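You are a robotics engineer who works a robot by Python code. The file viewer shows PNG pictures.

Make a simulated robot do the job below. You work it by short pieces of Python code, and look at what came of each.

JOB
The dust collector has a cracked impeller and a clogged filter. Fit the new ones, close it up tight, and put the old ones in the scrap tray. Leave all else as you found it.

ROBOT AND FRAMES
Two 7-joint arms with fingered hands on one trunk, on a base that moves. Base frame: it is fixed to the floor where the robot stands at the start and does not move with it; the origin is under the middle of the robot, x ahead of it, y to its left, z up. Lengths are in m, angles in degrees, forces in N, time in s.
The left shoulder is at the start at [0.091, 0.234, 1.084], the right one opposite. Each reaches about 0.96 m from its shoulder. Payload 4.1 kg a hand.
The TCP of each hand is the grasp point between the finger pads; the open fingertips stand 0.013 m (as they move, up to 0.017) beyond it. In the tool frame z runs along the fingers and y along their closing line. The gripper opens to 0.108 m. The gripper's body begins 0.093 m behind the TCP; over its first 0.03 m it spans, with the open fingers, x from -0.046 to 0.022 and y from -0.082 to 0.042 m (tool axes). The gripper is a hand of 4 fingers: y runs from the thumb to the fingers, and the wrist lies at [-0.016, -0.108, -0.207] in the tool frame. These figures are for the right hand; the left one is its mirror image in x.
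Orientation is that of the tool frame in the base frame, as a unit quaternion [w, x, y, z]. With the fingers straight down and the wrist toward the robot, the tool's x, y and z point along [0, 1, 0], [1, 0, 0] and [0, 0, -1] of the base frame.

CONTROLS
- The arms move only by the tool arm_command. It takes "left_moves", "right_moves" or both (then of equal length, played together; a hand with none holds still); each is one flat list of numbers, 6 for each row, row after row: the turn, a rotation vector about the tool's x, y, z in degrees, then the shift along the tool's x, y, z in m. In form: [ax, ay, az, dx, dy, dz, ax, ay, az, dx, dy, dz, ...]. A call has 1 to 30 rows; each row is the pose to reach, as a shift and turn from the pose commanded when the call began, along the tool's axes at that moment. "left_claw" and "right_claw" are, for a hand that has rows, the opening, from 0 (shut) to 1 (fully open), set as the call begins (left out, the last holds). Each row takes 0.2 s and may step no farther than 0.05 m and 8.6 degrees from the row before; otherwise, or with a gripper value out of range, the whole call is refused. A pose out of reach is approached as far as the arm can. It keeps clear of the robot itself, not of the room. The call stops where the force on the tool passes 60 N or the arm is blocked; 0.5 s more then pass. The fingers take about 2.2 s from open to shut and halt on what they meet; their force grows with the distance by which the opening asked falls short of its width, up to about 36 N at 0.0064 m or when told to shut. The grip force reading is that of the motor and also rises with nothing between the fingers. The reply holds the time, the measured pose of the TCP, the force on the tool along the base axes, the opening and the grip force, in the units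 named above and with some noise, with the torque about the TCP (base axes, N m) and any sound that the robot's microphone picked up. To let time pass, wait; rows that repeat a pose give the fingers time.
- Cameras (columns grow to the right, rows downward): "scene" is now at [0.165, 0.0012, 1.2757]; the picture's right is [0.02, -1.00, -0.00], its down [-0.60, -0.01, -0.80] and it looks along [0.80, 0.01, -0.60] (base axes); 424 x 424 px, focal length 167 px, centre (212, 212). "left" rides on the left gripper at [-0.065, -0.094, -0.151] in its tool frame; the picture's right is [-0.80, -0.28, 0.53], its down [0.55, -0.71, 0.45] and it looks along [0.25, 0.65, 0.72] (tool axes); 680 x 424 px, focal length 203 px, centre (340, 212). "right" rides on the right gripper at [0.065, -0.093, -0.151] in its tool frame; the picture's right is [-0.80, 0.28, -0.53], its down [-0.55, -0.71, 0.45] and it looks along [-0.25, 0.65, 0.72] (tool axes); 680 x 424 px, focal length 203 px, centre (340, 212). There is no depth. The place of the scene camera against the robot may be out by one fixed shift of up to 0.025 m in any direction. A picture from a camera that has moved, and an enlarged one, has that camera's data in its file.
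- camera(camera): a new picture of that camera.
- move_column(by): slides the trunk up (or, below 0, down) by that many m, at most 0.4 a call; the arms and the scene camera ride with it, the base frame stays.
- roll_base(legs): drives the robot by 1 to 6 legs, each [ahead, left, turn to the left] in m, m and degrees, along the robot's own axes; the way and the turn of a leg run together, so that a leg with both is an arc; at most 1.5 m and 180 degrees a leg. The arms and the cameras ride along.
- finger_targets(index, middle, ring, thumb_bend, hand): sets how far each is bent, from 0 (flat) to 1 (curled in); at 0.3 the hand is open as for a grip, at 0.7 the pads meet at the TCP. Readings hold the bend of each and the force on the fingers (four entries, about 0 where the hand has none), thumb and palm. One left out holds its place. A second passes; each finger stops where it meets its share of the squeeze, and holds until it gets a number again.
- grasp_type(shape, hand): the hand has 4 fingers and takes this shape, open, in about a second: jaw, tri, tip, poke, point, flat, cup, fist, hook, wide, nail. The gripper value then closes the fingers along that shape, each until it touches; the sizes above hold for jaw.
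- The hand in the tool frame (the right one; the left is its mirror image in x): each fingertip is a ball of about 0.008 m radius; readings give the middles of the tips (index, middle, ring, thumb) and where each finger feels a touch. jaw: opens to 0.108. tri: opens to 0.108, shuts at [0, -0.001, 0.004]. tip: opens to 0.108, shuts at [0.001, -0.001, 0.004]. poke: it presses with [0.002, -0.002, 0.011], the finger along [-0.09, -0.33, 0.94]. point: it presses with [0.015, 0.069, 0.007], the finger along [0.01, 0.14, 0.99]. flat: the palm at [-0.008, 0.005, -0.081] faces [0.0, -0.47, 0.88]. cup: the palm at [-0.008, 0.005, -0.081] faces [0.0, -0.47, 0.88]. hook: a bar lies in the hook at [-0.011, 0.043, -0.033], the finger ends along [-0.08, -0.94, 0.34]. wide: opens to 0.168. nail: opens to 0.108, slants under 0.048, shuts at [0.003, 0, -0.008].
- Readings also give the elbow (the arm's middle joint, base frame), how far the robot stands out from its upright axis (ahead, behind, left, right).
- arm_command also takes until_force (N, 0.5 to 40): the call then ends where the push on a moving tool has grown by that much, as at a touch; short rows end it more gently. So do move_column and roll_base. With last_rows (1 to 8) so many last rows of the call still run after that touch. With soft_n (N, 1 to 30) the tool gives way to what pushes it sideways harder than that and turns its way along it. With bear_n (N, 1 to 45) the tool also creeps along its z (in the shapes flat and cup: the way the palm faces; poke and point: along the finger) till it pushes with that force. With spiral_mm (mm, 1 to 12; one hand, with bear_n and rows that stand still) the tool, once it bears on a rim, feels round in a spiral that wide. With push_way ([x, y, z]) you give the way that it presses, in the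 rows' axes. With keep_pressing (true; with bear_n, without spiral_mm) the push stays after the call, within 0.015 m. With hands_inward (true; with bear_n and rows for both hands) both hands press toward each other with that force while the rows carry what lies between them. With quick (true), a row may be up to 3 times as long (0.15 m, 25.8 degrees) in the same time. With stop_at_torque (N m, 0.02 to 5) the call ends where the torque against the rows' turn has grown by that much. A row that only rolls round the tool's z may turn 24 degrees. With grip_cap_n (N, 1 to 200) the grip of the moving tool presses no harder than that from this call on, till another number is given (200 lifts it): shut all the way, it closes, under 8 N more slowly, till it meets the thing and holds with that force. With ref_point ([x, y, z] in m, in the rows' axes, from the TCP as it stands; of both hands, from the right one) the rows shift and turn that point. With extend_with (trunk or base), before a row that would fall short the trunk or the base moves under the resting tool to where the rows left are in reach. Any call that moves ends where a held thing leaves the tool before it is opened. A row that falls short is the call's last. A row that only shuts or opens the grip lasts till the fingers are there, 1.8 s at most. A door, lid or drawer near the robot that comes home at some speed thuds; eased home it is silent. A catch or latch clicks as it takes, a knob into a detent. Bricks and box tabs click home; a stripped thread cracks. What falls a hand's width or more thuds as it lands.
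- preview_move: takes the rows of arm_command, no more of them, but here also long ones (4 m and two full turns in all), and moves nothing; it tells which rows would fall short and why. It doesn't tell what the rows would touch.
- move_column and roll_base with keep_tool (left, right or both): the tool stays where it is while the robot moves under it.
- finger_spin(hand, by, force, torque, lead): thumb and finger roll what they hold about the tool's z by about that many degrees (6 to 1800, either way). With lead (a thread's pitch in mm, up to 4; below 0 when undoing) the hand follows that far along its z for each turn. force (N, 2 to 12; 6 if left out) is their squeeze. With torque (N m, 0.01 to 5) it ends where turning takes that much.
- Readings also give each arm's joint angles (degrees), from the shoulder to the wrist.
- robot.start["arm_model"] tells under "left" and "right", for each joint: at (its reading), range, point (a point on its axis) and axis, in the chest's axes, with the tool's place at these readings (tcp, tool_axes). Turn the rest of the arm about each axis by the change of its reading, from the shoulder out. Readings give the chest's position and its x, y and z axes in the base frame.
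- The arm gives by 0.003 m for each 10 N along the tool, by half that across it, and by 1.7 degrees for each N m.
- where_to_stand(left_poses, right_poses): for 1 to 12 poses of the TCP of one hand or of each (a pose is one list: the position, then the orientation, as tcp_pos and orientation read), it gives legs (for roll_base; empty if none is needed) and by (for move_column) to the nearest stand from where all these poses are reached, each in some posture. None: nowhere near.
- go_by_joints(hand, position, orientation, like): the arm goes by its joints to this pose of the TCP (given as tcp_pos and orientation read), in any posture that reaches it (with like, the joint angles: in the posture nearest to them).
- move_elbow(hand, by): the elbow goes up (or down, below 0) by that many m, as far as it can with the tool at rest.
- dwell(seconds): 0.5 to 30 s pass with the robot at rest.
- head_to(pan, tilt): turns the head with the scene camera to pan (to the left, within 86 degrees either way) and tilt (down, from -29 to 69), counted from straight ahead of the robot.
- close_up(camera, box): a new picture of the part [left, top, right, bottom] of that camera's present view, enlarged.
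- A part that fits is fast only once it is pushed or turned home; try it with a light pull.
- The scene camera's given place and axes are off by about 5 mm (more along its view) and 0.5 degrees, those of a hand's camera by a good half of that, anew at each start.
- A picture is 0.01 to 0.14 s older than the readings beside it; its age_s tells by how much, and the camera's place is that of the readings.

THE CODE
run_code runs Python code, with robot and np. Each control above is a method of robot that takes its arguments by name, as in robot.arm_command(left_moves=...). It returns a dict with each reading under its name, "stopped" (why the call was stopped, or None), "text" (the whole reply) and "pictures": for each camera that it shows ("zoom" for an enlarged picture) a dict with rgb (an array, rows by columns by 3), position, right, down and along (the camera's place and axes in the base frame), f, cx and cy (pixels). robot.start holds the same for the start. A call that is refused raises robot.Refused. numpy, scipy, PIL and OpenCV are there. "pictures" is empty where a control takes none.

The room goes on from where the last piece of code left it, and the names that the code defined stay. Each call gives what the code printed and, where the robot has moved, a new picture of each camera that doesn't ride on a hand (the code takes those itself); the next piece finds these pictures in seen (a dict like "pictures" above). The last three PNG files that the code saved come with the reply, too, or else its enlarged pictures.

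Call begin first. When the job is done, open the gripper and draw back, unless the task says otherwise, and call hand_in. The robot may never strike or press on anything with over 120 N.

Request:
begin()

```text
The code runs in /workdir/runs/start0.
time: 0.0
left_tcp_pos: [0.598, 0.1748, 1.0333]
left_orientation: [-0.001, 0.707, 0.707, -0.001]
left_wrist_force: [-0.1, 0.0, 0.4]
left_torque: [0.01, 0.03, 0.01]
left_grip_width: 0.1077
left_gripper_force: 0.1
left_shape: jaw
left_bend: [0.3, 0.3, 0.3, 0.3]
left_finger forces: [0.0, 0.0, 0.0, 0.0, 0.0, 0.1]
left_fingertips: [[-0.009, 0.0608, 0.0032], [0.0102, 0.0617, 0.0043], [0.0281, 0.0619, 0.0], [0.007, -0.0611, 0.0018]]
left_joint angles: [75.4, 61.3, -46.1, 128.6, 67.7, -99.4, 76.7]
left_elbow: [0.3782, 0.4872, 1.1079]
right_tcp_pos: [0.6028, -0.3129, 0.9657]
right_orientation: [-0.001, 0.707, 0.707, 0.0]
right_wrist_force: [0.2, 0.7, 0.0]
right_torque: [-0.01, 0.0, 0.0]
right_grip_width: 0.1078
right_gripper_force: 0.0
right_shape: jaw
right_bend: [0.3, 0.3, 0.3, 0.3]
right_finger forces: [0.1, 0.0, 0.0, 0.0, 0.1, 0.1]
right_fingertips: [[0.0092, 0.0602, 0.0042], [-0.0099, 0.062, 0.0038], [-0.0283, 0.0624, 0.0001], [-0.0065, -0.0609, 0.002]]
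right_joint angles: [54.6, 74.5, -28.2, 107.5, -110.6, 84.8, -140.0]
right_elbow: [0.2828, -0.5672, 1.0699]
trunk travel left (down, up): [-0.575, 0.365]
robot x, y, heading: [0.0029, 0.0001, -0.1]
stands out: [0.684, 0.289, 0.564, 0.648]
chest position: [0.0041, -0.0006, 1.0678]
chest axes: [[1.0, 0.0, -0.004], [0.0, 1.0, 0.0006], [0.004, -0.0006, 1.0]]
head pan, tilt: [1.0, 36.8]
at 0 s; pictures: scene
```

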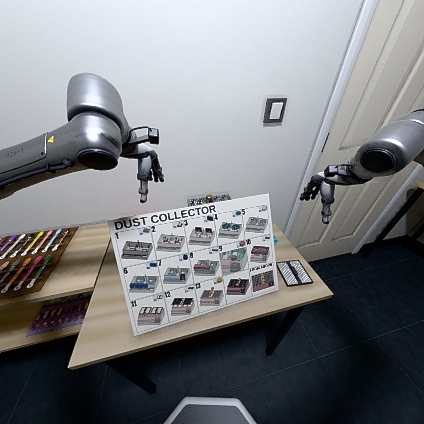

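```python
from PIL import Image
import cv2, json
def save(p,name,scale=1):
    im=Image.fromarray(np.asarray(p['rgb']).astype(np.uint8))
    if scale!=1: im=im.resize((int(im.width*scale),int(im.height*scale)),Image.LANCZOS)
    im.save(name)
r=robot.close_up(camera='scene',box=[100,180,290,345])
print(r['text'])
print({k:(v if k!='rgb' else v.shape) for k,v in r['pictures']['zoom'].items()})
save(r['pictures']['zoom'],'z.png')
for c in ['left','right']:
    r=robot.camera(camera=c); save(r['pictures'][c],c+'.png')
print(robot.start['arm_model'])
print(robot.start.keys())
```

```text
2.23 times; it has an f, cx and cy of its own
{'position': array([1.6500e-01, 1.2000e-03, 1.2757e+00]), 'right': array([ 1.810e-02, -9.998e-01, -7.000e-04]), 'down': array([-0.6025, -0.0104, -0.798 ]), 'along': array([ 0.7979,  0.0149, -0.6026]), 'f': 372.9, 'cx': 249.9, 'cy': 99.3, 'age_s': 0.1, 'rgb': (424, 424, 3)}
{'left': {'at': [75.38, 61.3, -46.1, 128.62, 67.72, -99.37, 76.72], 'range': [[-66.0, 170.0], [-23.0, 147.0], [-147.0, 147.0], [2.0, 144.0], [-164.0, 164.0], [-115.0, 115.0], [-172.0, 172.0]], 'point': [[0.0657, 0.1663, 0.0005], [0.0867, 0.2351, 0.016], [0.1665, 0.3176, 0.0201], [0.3734, 0.4895, 0.0411], [0.4121, 0.3929, 0.0775], [0.4807, 0.1924, 0.176], [0.5141, 0.1924, 0.1324]], 'axis': [[0.0012, -0.9555, -0.295], [0.2487, -0.2854, 0.9256], [-0.6946, -0.7185, -0.0349], [0.2888, -0.2341, -0.9283], [-0.0813, 0.9602, -0.2674], [-0.7732, -0.23, -0.591], [-0.6074, 0.0003, 0.7944]], 'slides': [False, False, False, False, False, False, False], 'tcp': [0.5904, 0.1761, -0.0301], 'tool_axes': [[-0.0001, 1.0, -0.0004], [1.0, 0.0001, 0.007], [0.007, -0.0004, -1.0]]}, 'right': {'at': [54.62, 74.46, -28.18, 107.53, -110.55, 84.78, -140.01], 'range': [[-66.0, 170.0], [-23.0, 147.0], [-147.0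, 147.0], [2.0, 144.0], [-164.0, 164.0], [-115.0, 115.0], [-172.0, 172.0]], 'point': [[0.0657, -0.165, 0.0007], [0.0834, -0.2359, 0.0095], [0.1341, -0.3389, 0.004], [0.2786, -0.5668, 0.0035], [0.3696, -0.5224, 0.0471], [0.4847, -0.3287, 0.1094], [0.5181, -0.3287, 0.0657]], 'axis': [[-0.0012, -0.9552, 0.2961], [-0.5758, -0.2414, -0.7811], [0.4411, -0.8962, -0.0482], [-0.3349, -0.2141, 0.9176], [0.6611, 0.6405, 0.3907], [-0.5111, 0.7657, -0.3905], [0.6072, 0.0001, -0.7946]], 'slides': [False, False, False, False, False, False, False], 'tcp': [0.5943, -0.3125, -0.0969], 'tool_axes': [[-0.0006, 1.0, -0.0004], [1.0, 0.0006, 0.0067], [0.0067, -0.0004, -1.0]]}}
dict_keys(['stopped', 'text', 'time', 'left_tcp_pos', 'left_orientation', 'left_wrist_force', 'left_torque', 'left_grip_width', 'left_gripper_force', 'left_shape', 'left_bend', 'left_finger forces', 'left_fingertips', 'left_joint angles', 'left_elbow', 'right_tcp_pos', 'right_orientation', 'right_wrist_force', 'right_torque', 'right_grip_width', 'right_gripper_force', 'right_shape', 'right_bend', 'right_finger forces', 'right_fingertips', 'right_joint angles', 'right_elbow', 'trunk travel left (down, up)', 'robot x, y, heading', 'stands out', 'chest position', 'chest axes', 'head pan, tilt', 'pictures', 'arm_model'])
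at 0 s; pictures: z.png, left.png, right.png
```

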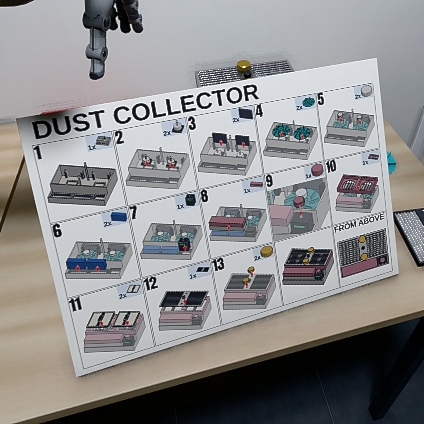

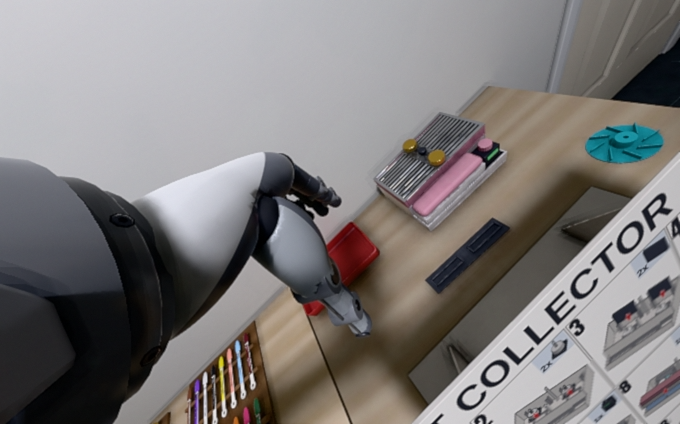

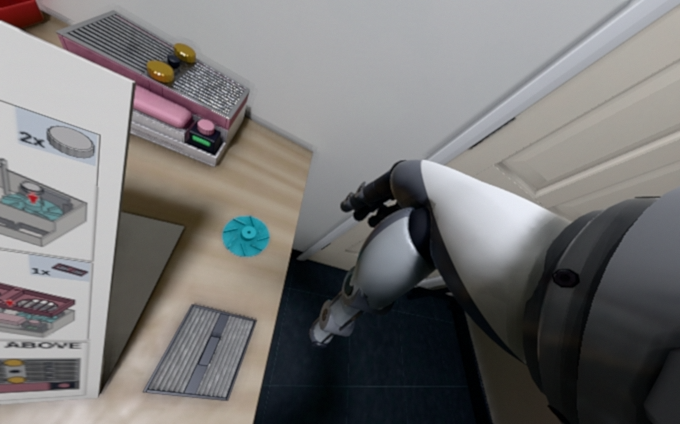

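```python
def zoom(cam,box,name=None,scale=1):
    r=robot.close_up(camera=cam,box=[float(b) for b in box]); p=r['pictures']['zoom']
    if name: save(p,name,scale)
    return p
ims=[]
for b in [[110,205,180,275],[160,200,230,270],[210,195,280,265],[115,245,185,315],[165,240,235,310],[212,230,282,300],[125,275,195,345],[170,265,240,335],[215,250,285,320]]:
    p=zoom('scene',b); ims.append(cv2.resize(np.asarray(p['rgb']),(636,636),interpolation=cv2.INTER_CUBIC))
for i in range(3):
    Image.fromarray(np.hstack(ims[3*i:3*i+3])).save(f'z{i}.png')
```

```text
at 0 s; pictures: z0.png, z1.png, z2.png
```

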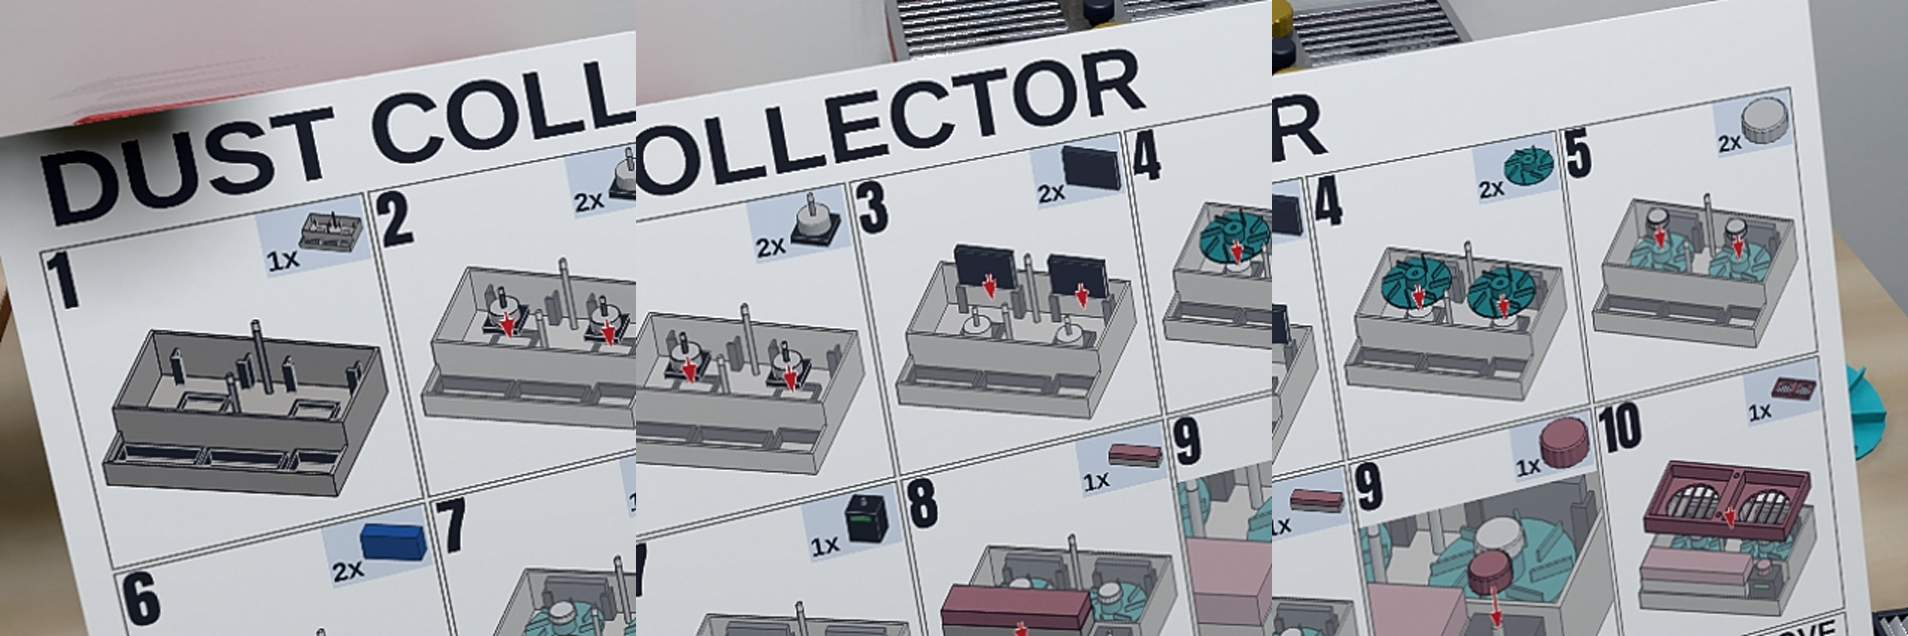

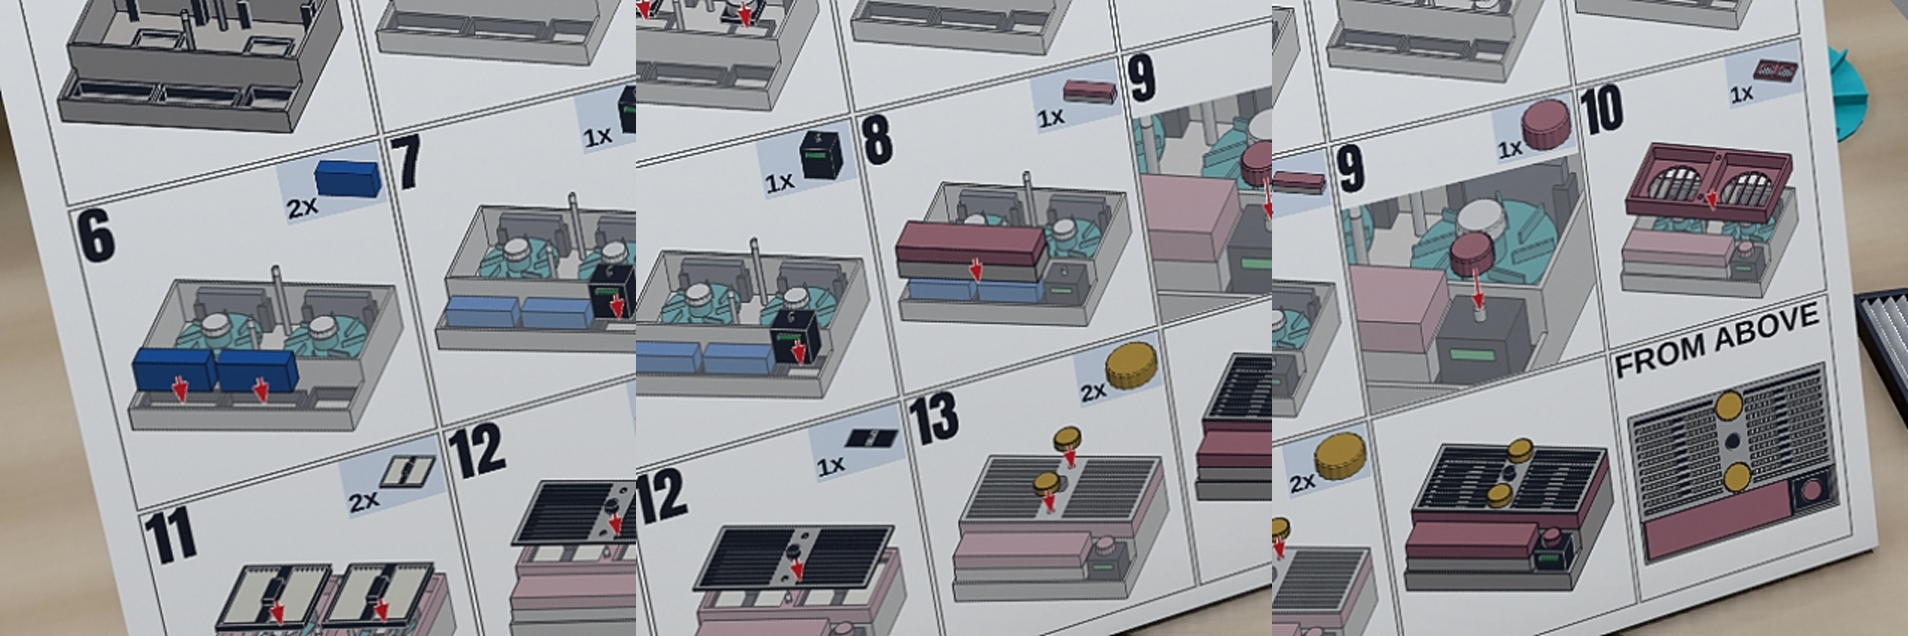

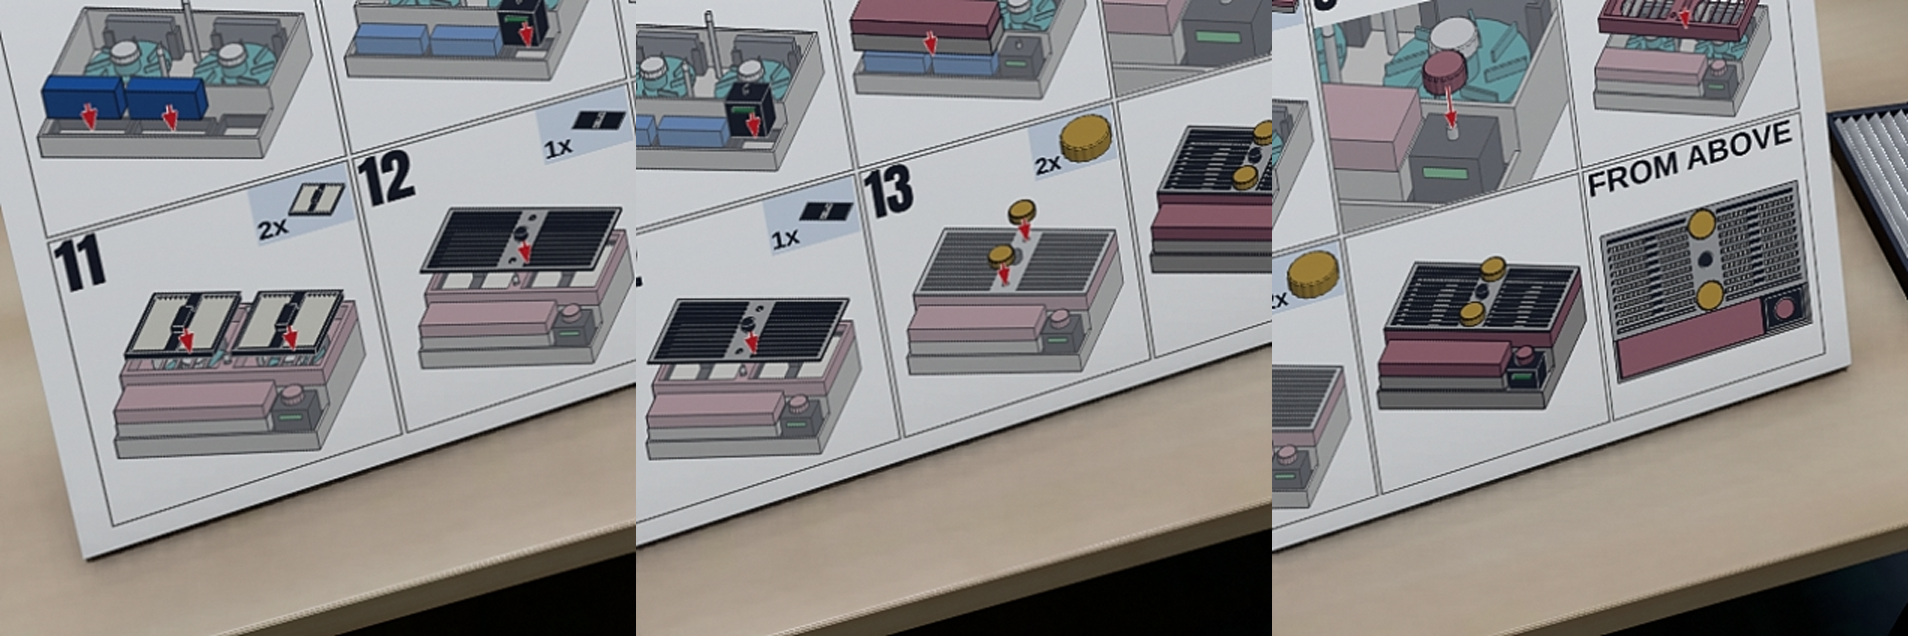

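```python
from scipy.spatial.transform import Rotation as Rot
def ray(p,u,v):
    d=np.asarray(p['along'])+np.asarray(p['right'])*(u-p['cx'])/p['f']+np.asarray(p['down'])*(v-p['cy'])/p['f']
    return np.asarray(p['position'],float),d/np.linalg.norm(d)
def onz(p,u,v,z):
    o,d=ray(p,u,v); return o+d*(z-o[2])/d[2]
def tri(obs):
    A=np.zeros((3,3));b=np.zeros(3);rs=[ray(*o) for o in obs]
    for o,d in rs:
        M=np.eye(3)-np.outer(d,d);A+=M;b+=M@o
    x=np.linalg.solve(A,b)
    return x,[float(np.linalg.norm(np.cross(x-o,d))) for o,d in rs]
def proj(p,x):
    d=np.asarray(x)-np.asarray(p['position']); z=d@np.asarray(p['along'])
    return np.array([p['cx']+p['f']*(d@np.asarray(p['right']))/z,p['cy']+p['f']*(d@np.asarray(p['down']))/z])
np.set_printoptions(precision=4,suppress=True)
def cam(c,name=None,scale=1):
    p=robot.camera(camera=c)['pictures'][c]
    if name: save(p,name,scale)
    return p
S0=cam('scene');L0=cam('left');R0=cam('right')
# impeller, nuts
print(tri([(L0,625,137),(R0,248,233)]))
print(tri([(L0,437,156),(R0,160,68)]))
print(tri([(L0,410,144),(R0,184,50)]))
print(tri([(L0,488,85),(R0,313,150)]))
r=robot.move_column(by=0.3); print(r['text'])
S1=cam('scene','s.png',2)
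```

```text
(array([ 0.6631, -0.2275,  0.7729]), [0.0029841521012892837, 0.0029841521012895617])
(array([0.7727, 0.0029, 0.8601]), [0.0013237759952367228, 0.0013237759952367397])
(array([0.8403, 0.0209, 0.8604]), [0.0018986285905412085, 0.001898628590541327])
(array([ 0.9536, -0.2329,  0.7633]), [0.0002022987233204445, 0.0002022987233206417])
time: 4.2
left_tcp_pos: [0.599, 0.1743, 1.332]
left_orientation: [-0.002, 0.707, 0.707, -0.001]
left_wrist_force: [0.3, 0.5, 0.0]
left_torque: [-0.01, 0.01, 0.02]
left_grip_width: 0.1077
left_gripper_force: 0.0
left_shape: jaw
left_bend: [0.3, 0.3, 0.3, 0.3]
left_finger forces: [0.0, 0.0, 0.1, 0.0, 0.1, 0.1]
left_fingertips: [[-0.009, 0.0608, 0.0032], [0.0102, 0.0617, 0.0043], [0.0281, 0.0619, 0.0], [0.007, -0.0611, 0.0018]]
left_joint angles: [74.7, 61.1, -45.8, 128.9, 67.3, -99.6, 76.7]
left_elbow: [0.3778, 0.4888, 1.4095]
right_tcp_pos: [0.6034, -0.3133, 1.2648]
right_orientation: [-0.002, 0.707, 0.707, 0.0]
right_wrist_force: [0.0, 0.3, -0.1]
right_torque: [0.02, -0.02, 0.05]
right_grip_width: 0.1078
right_gripper_force: 0.1
right_shape: jaw
right_bend: [0.3, 0.3, 0.3, 0.3]
right_finger forces: [0.0, 0.1, 0.0, 0.0, 0.1, 0.0]
right_fingertips: [[0.0092, 0.0602, 0.0042], [-0.0099, 0.062, 0.0038], [-0.0283, 0.0624, 0.0001], [-0.0065, -0.0609, 0.002]]
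right_joint angles: [54.0, 74.2, -27.7, 107.7, -110.9, 84.8, -140.0]
right_elbow: [0.2822, -0.5647, 1.3672]
trunk travel left (down, up): [-0.875, 0.065]
robot x, y, heading: [0.0029, 0.0001, -0.1]
stands out: [0.685, 0.289, 0.564, 0.648]
chest position: [0.0057, -0.0007, 1.3707]
chest axes: [[1.0, 0.0, -0.0043], [0.0, 1.0, 0.0006], [0.0043, -0.0006, 1.0]]
head pan, tilt: [1.0, 36.8]
at 4 s; pictures: scene, s.png
```

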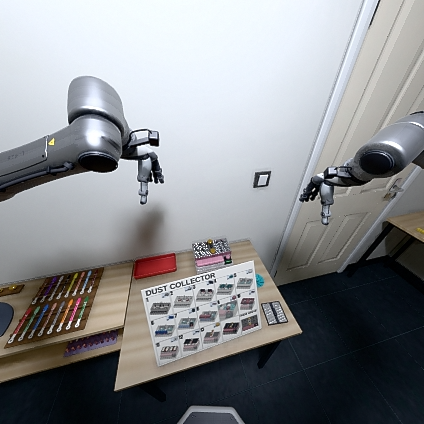

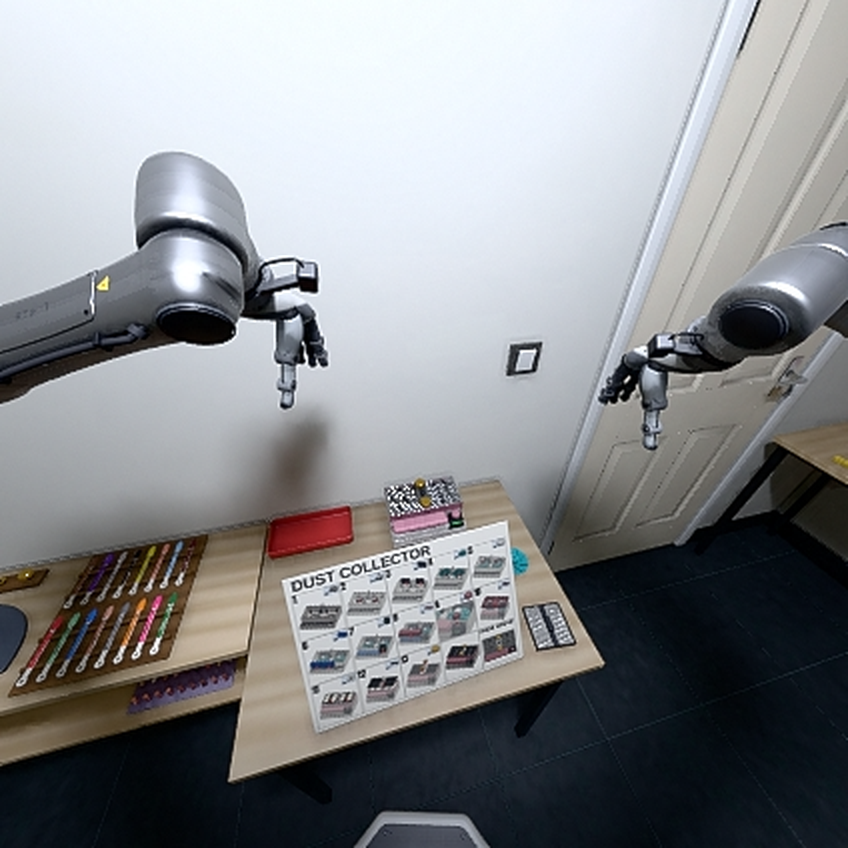

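```python
r=robot.head_to(pan=0,tilt=55)
S1b=cam('scene','s.png',2)
print('table FL',tri([(S0,68,367),(S1,229.5/2,780/2)]))
print('table FR',tri([(S0,333,294),(S1,604.5/2,665/2)]))
print('board TL',tri([(S0,107,220),(S1,281/2,579/2)]))
print('board TR',tri([(S0,269,194),(S1,508/2,520/2)]))
print('board BL',tri([(S0,134.5,336.5),(S1,317/2,732/2)]))
print('board BR',tri([(S0,278.5,290.5),(S1,523/2,657/2)]))
for n,(u,v) in dict(FL=(229.5,780),FR=(604.5,665),BR=(498,480),BL=(268,520)).items(): print(n,onz(S1,u/2,v/2,0.76))
L1=cam('left','left.png',2);R1=cam('right','right.png',2)
```

```text
table FL (array([0.2475, 0.3242, 0.7758]), [0.0007059286605080617, 0.0007059286605080002])
table FR (array([ 0.4231, -0.3608,  0.7736]), [0.00254024937061791, 0.00254024937061783])
board TL (array([0.4537, 0.2466, 1.0315]), [0.00043426754551773315, 0.00043426754551771185])
board TR (array([ 0.584 , -0.1567,  1.0262]), [0.001059817178156385, 0.001059817178156391])
board BL (array([0.3069, 0.1956, 0.78  ]), [0.0010017292745771087, 0.0010017292745771414])
board BR (array([ 0.4328, -0.1986,  0.7735]), [0.0007056784434955615, 0.0007056784434955954])
FL [0.2484 0.3308 0.76  ]
FR [ 0.4254 -0.3686  0.76  ]
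BR [ 0.9446 -0.2302  0.76  ]
BL [0.7725 0.4716 0.76  ]
at 5 s; pictures: scene, s.png, left.png, right.png
```

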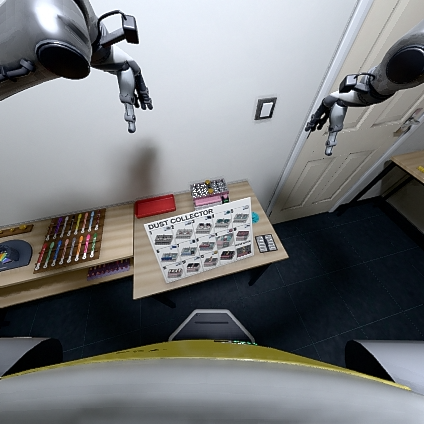

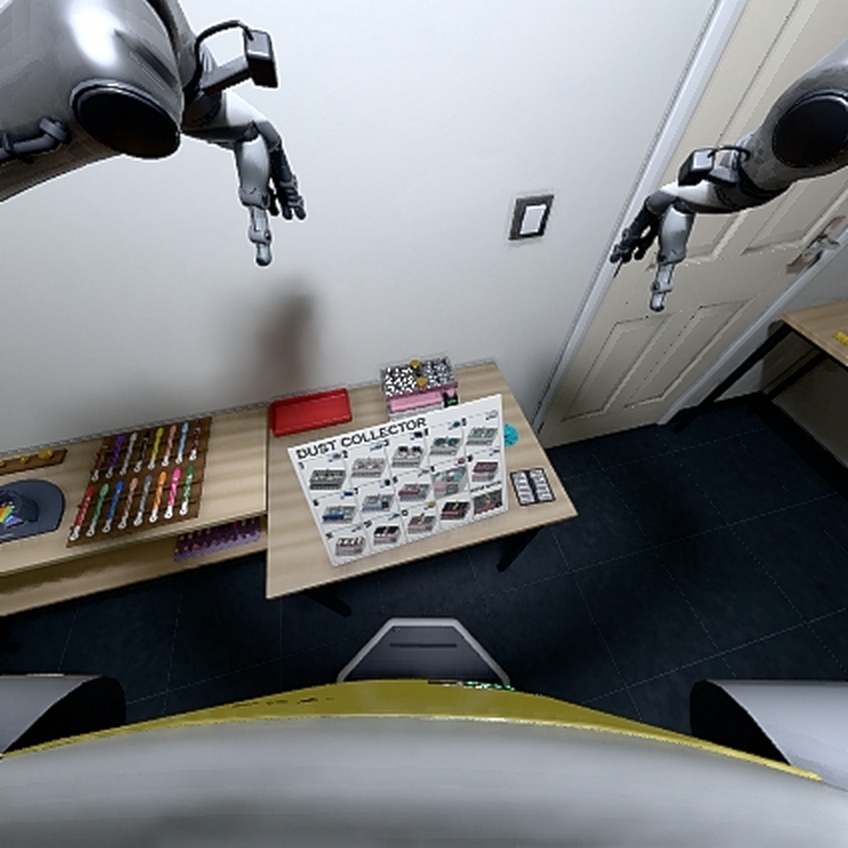

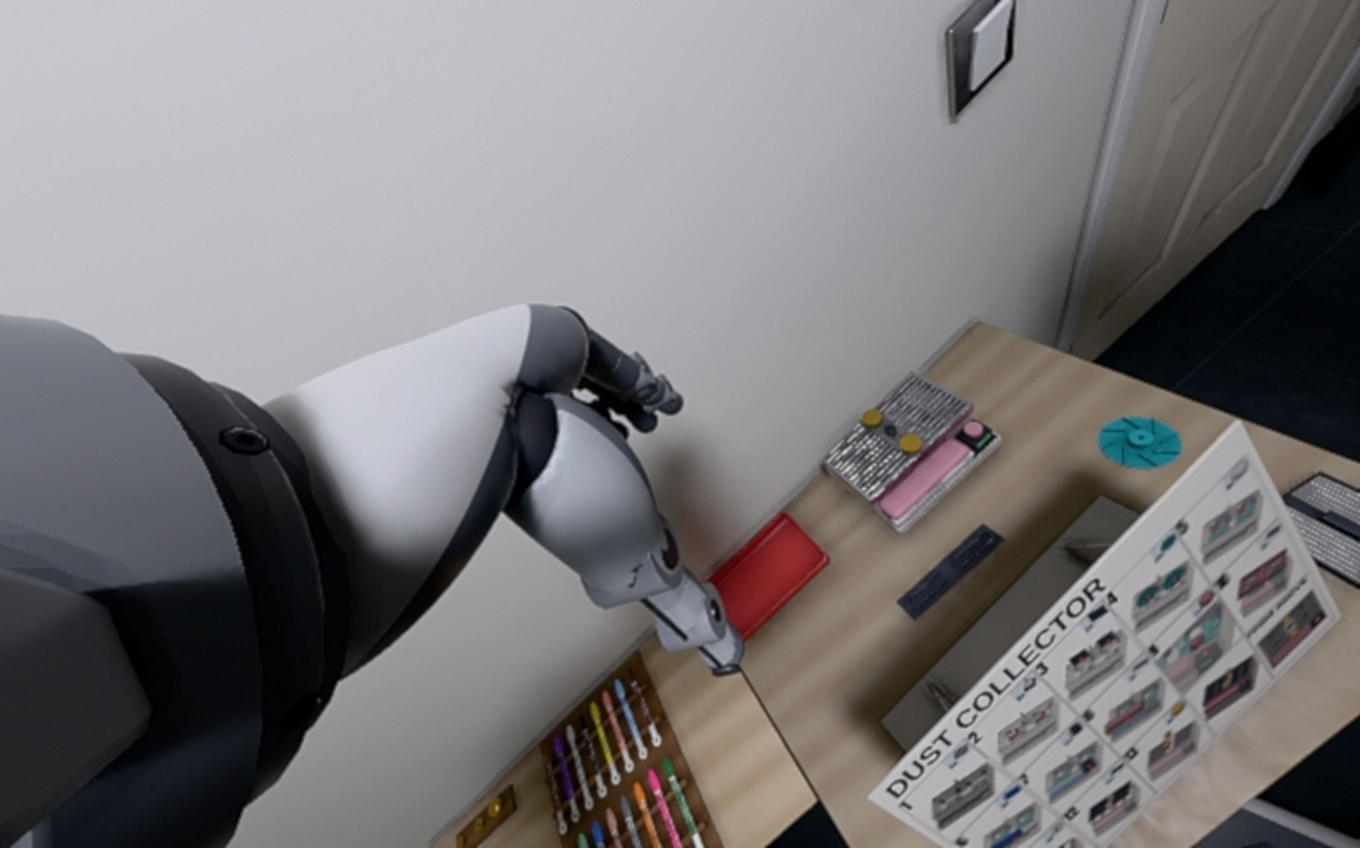

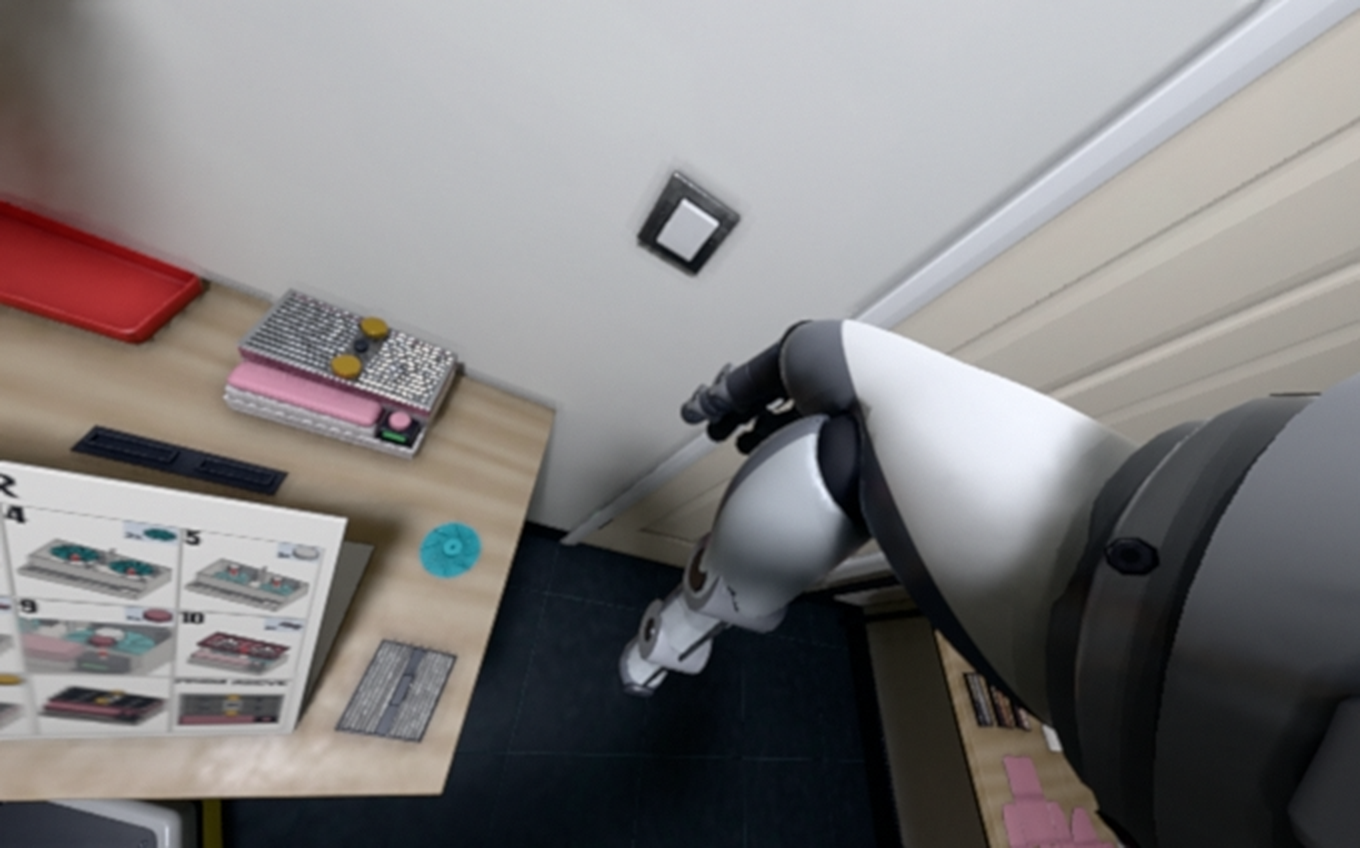

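```python
a=zoom('left',[400,175,520,275],'a.png',2)
b=zoom('left',[425,250,525,315],'b.png',2)
c=zoom('right',[150,250,290,380],'c.png',2)
```

```text
at 5 s; pictures: a.png, b.png, c.png
```

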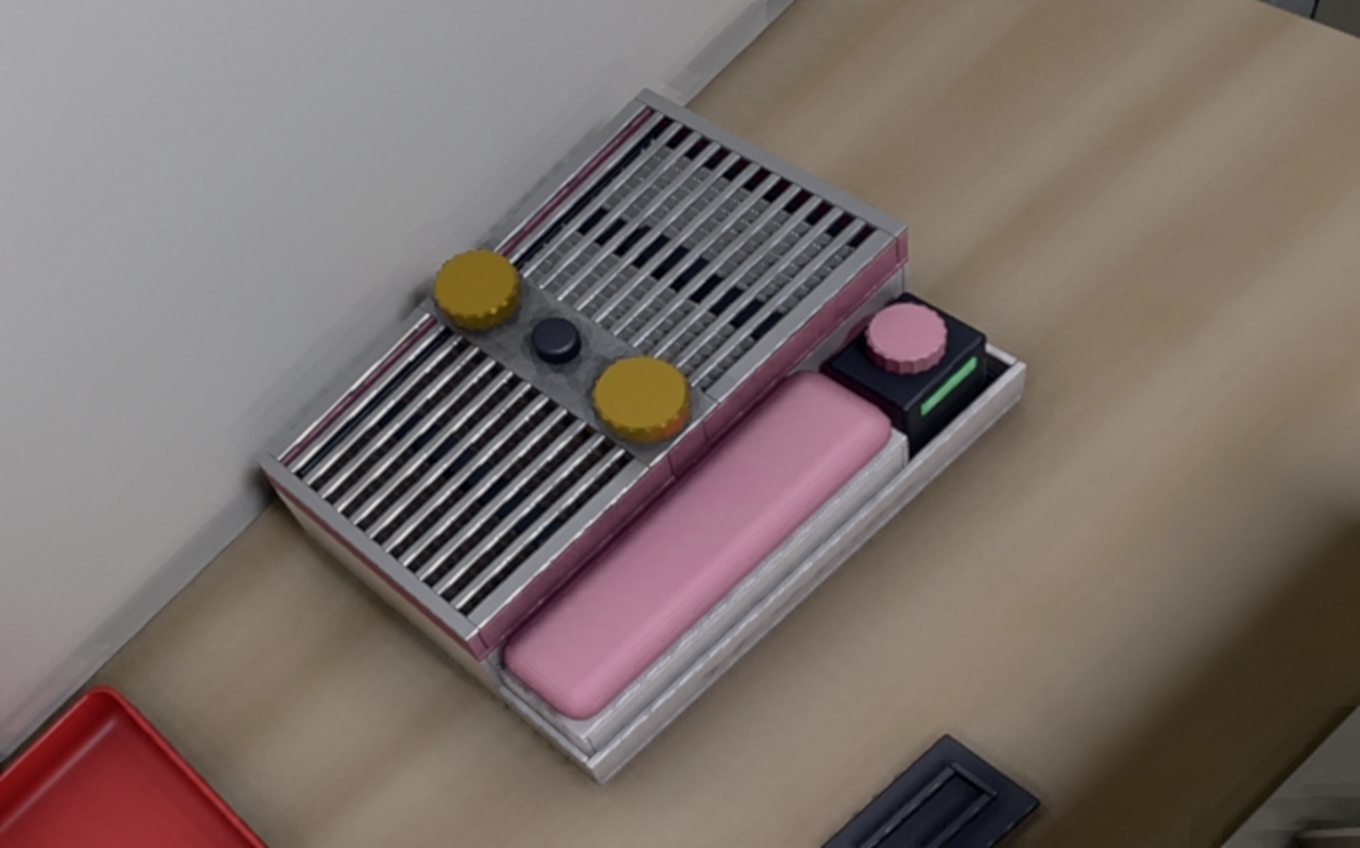

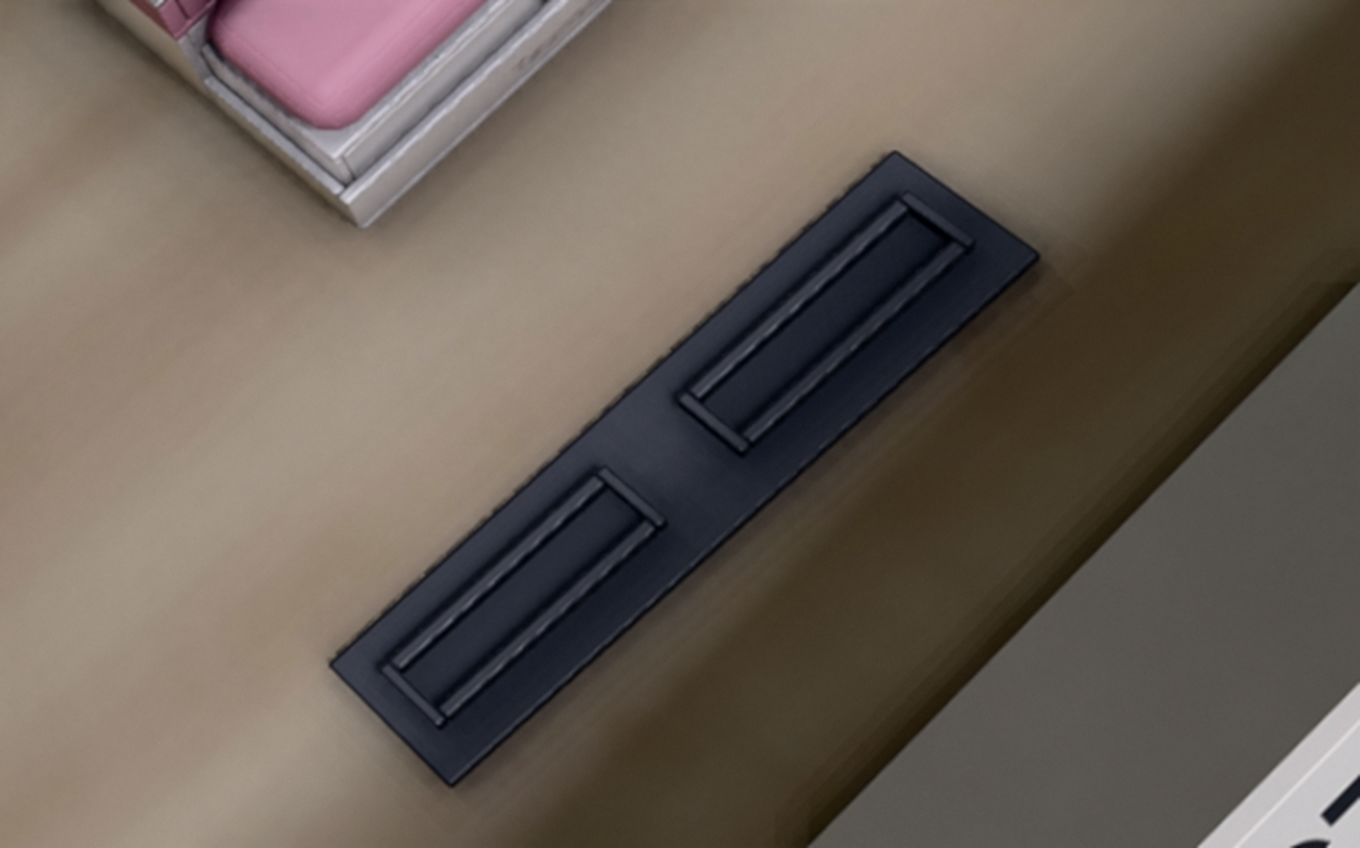

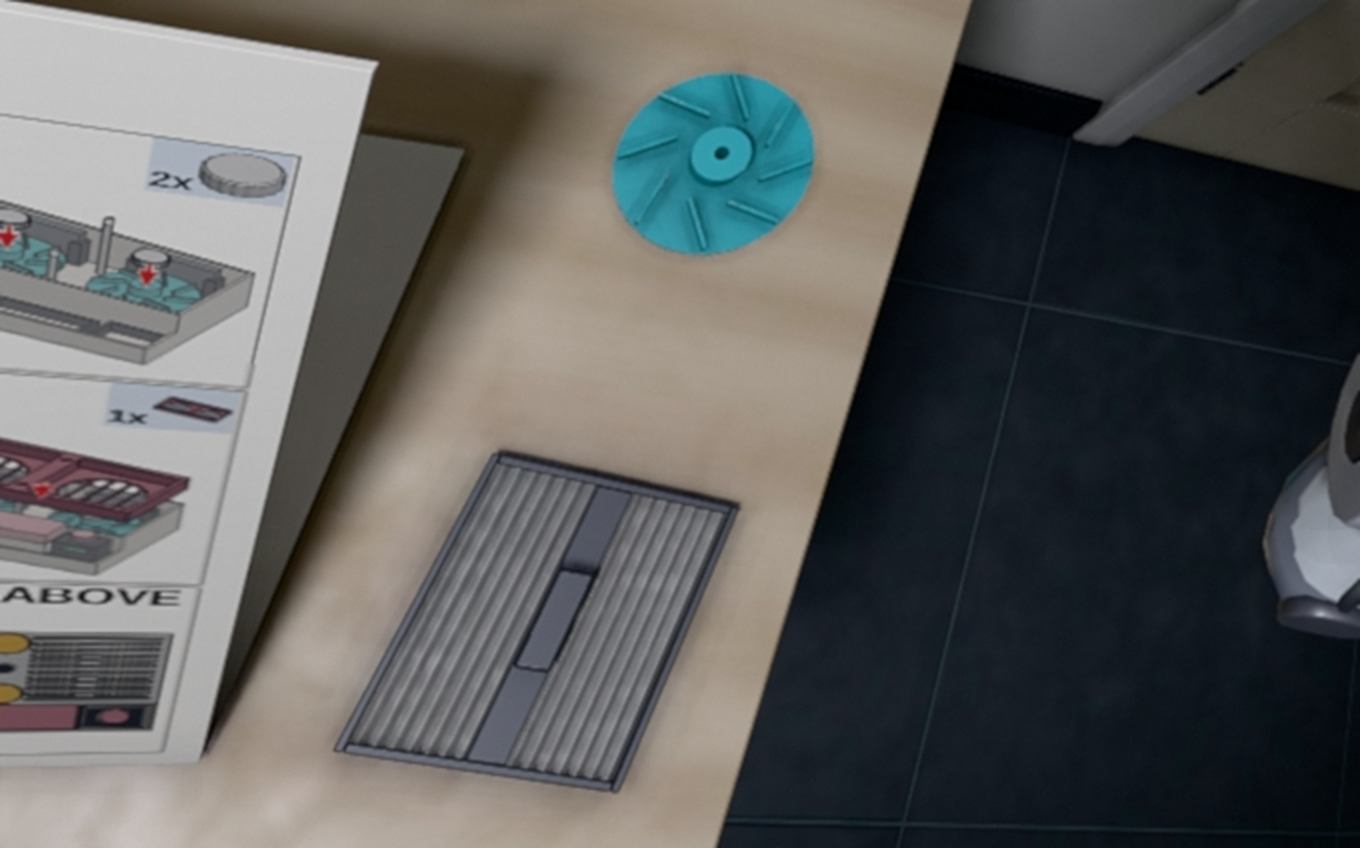

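```python
TH=np.radians(14.4)
def RT(): return np.array([[np.cos(TH),-np.sin(TH),0],[np.sin(TH),np.cos(TH),0],[0,0,1]])
def toT(x): return RT().T@np.asarray(x)
def toB(x): return RT()@np.asarray(x,float)
print('legs',toT(onz(S1b,345/2,610/2,0)),toT(onz(S1b,503/2,568/2,0)))
print('base',onz(S1b,392/2,620/2,0.25),onz(S1b,458/2,620/2,0.25),onz(S1b,338/2,680/2,0.25))
d=zoom('right',[105,135,245,235],'d.png',2)
print('switch',toT(tri([(L1,992/2,42/2),(R1,688/2,228/2)])[0]), toT(tri([(L1,950/2,120/2),(R1,639/2,237/2)])[0]))
e=zoom('scene',[150,270,280,400],'e.png',2)
```

```text
legs [0.3696 0.2369 0.    ] [ 0.3601 -0.4456  0.    ]
base [0.2448 0.1075 0.25  ] [ 0.245 -0.114  0.25 ] [0.0846 0.2651 0.25  ]
switch [ 0.8599 -0.4746  1.1952] [ 0.8782 -0.4377  1.1438]
at 5 s; pictures: d.png, e.png
```

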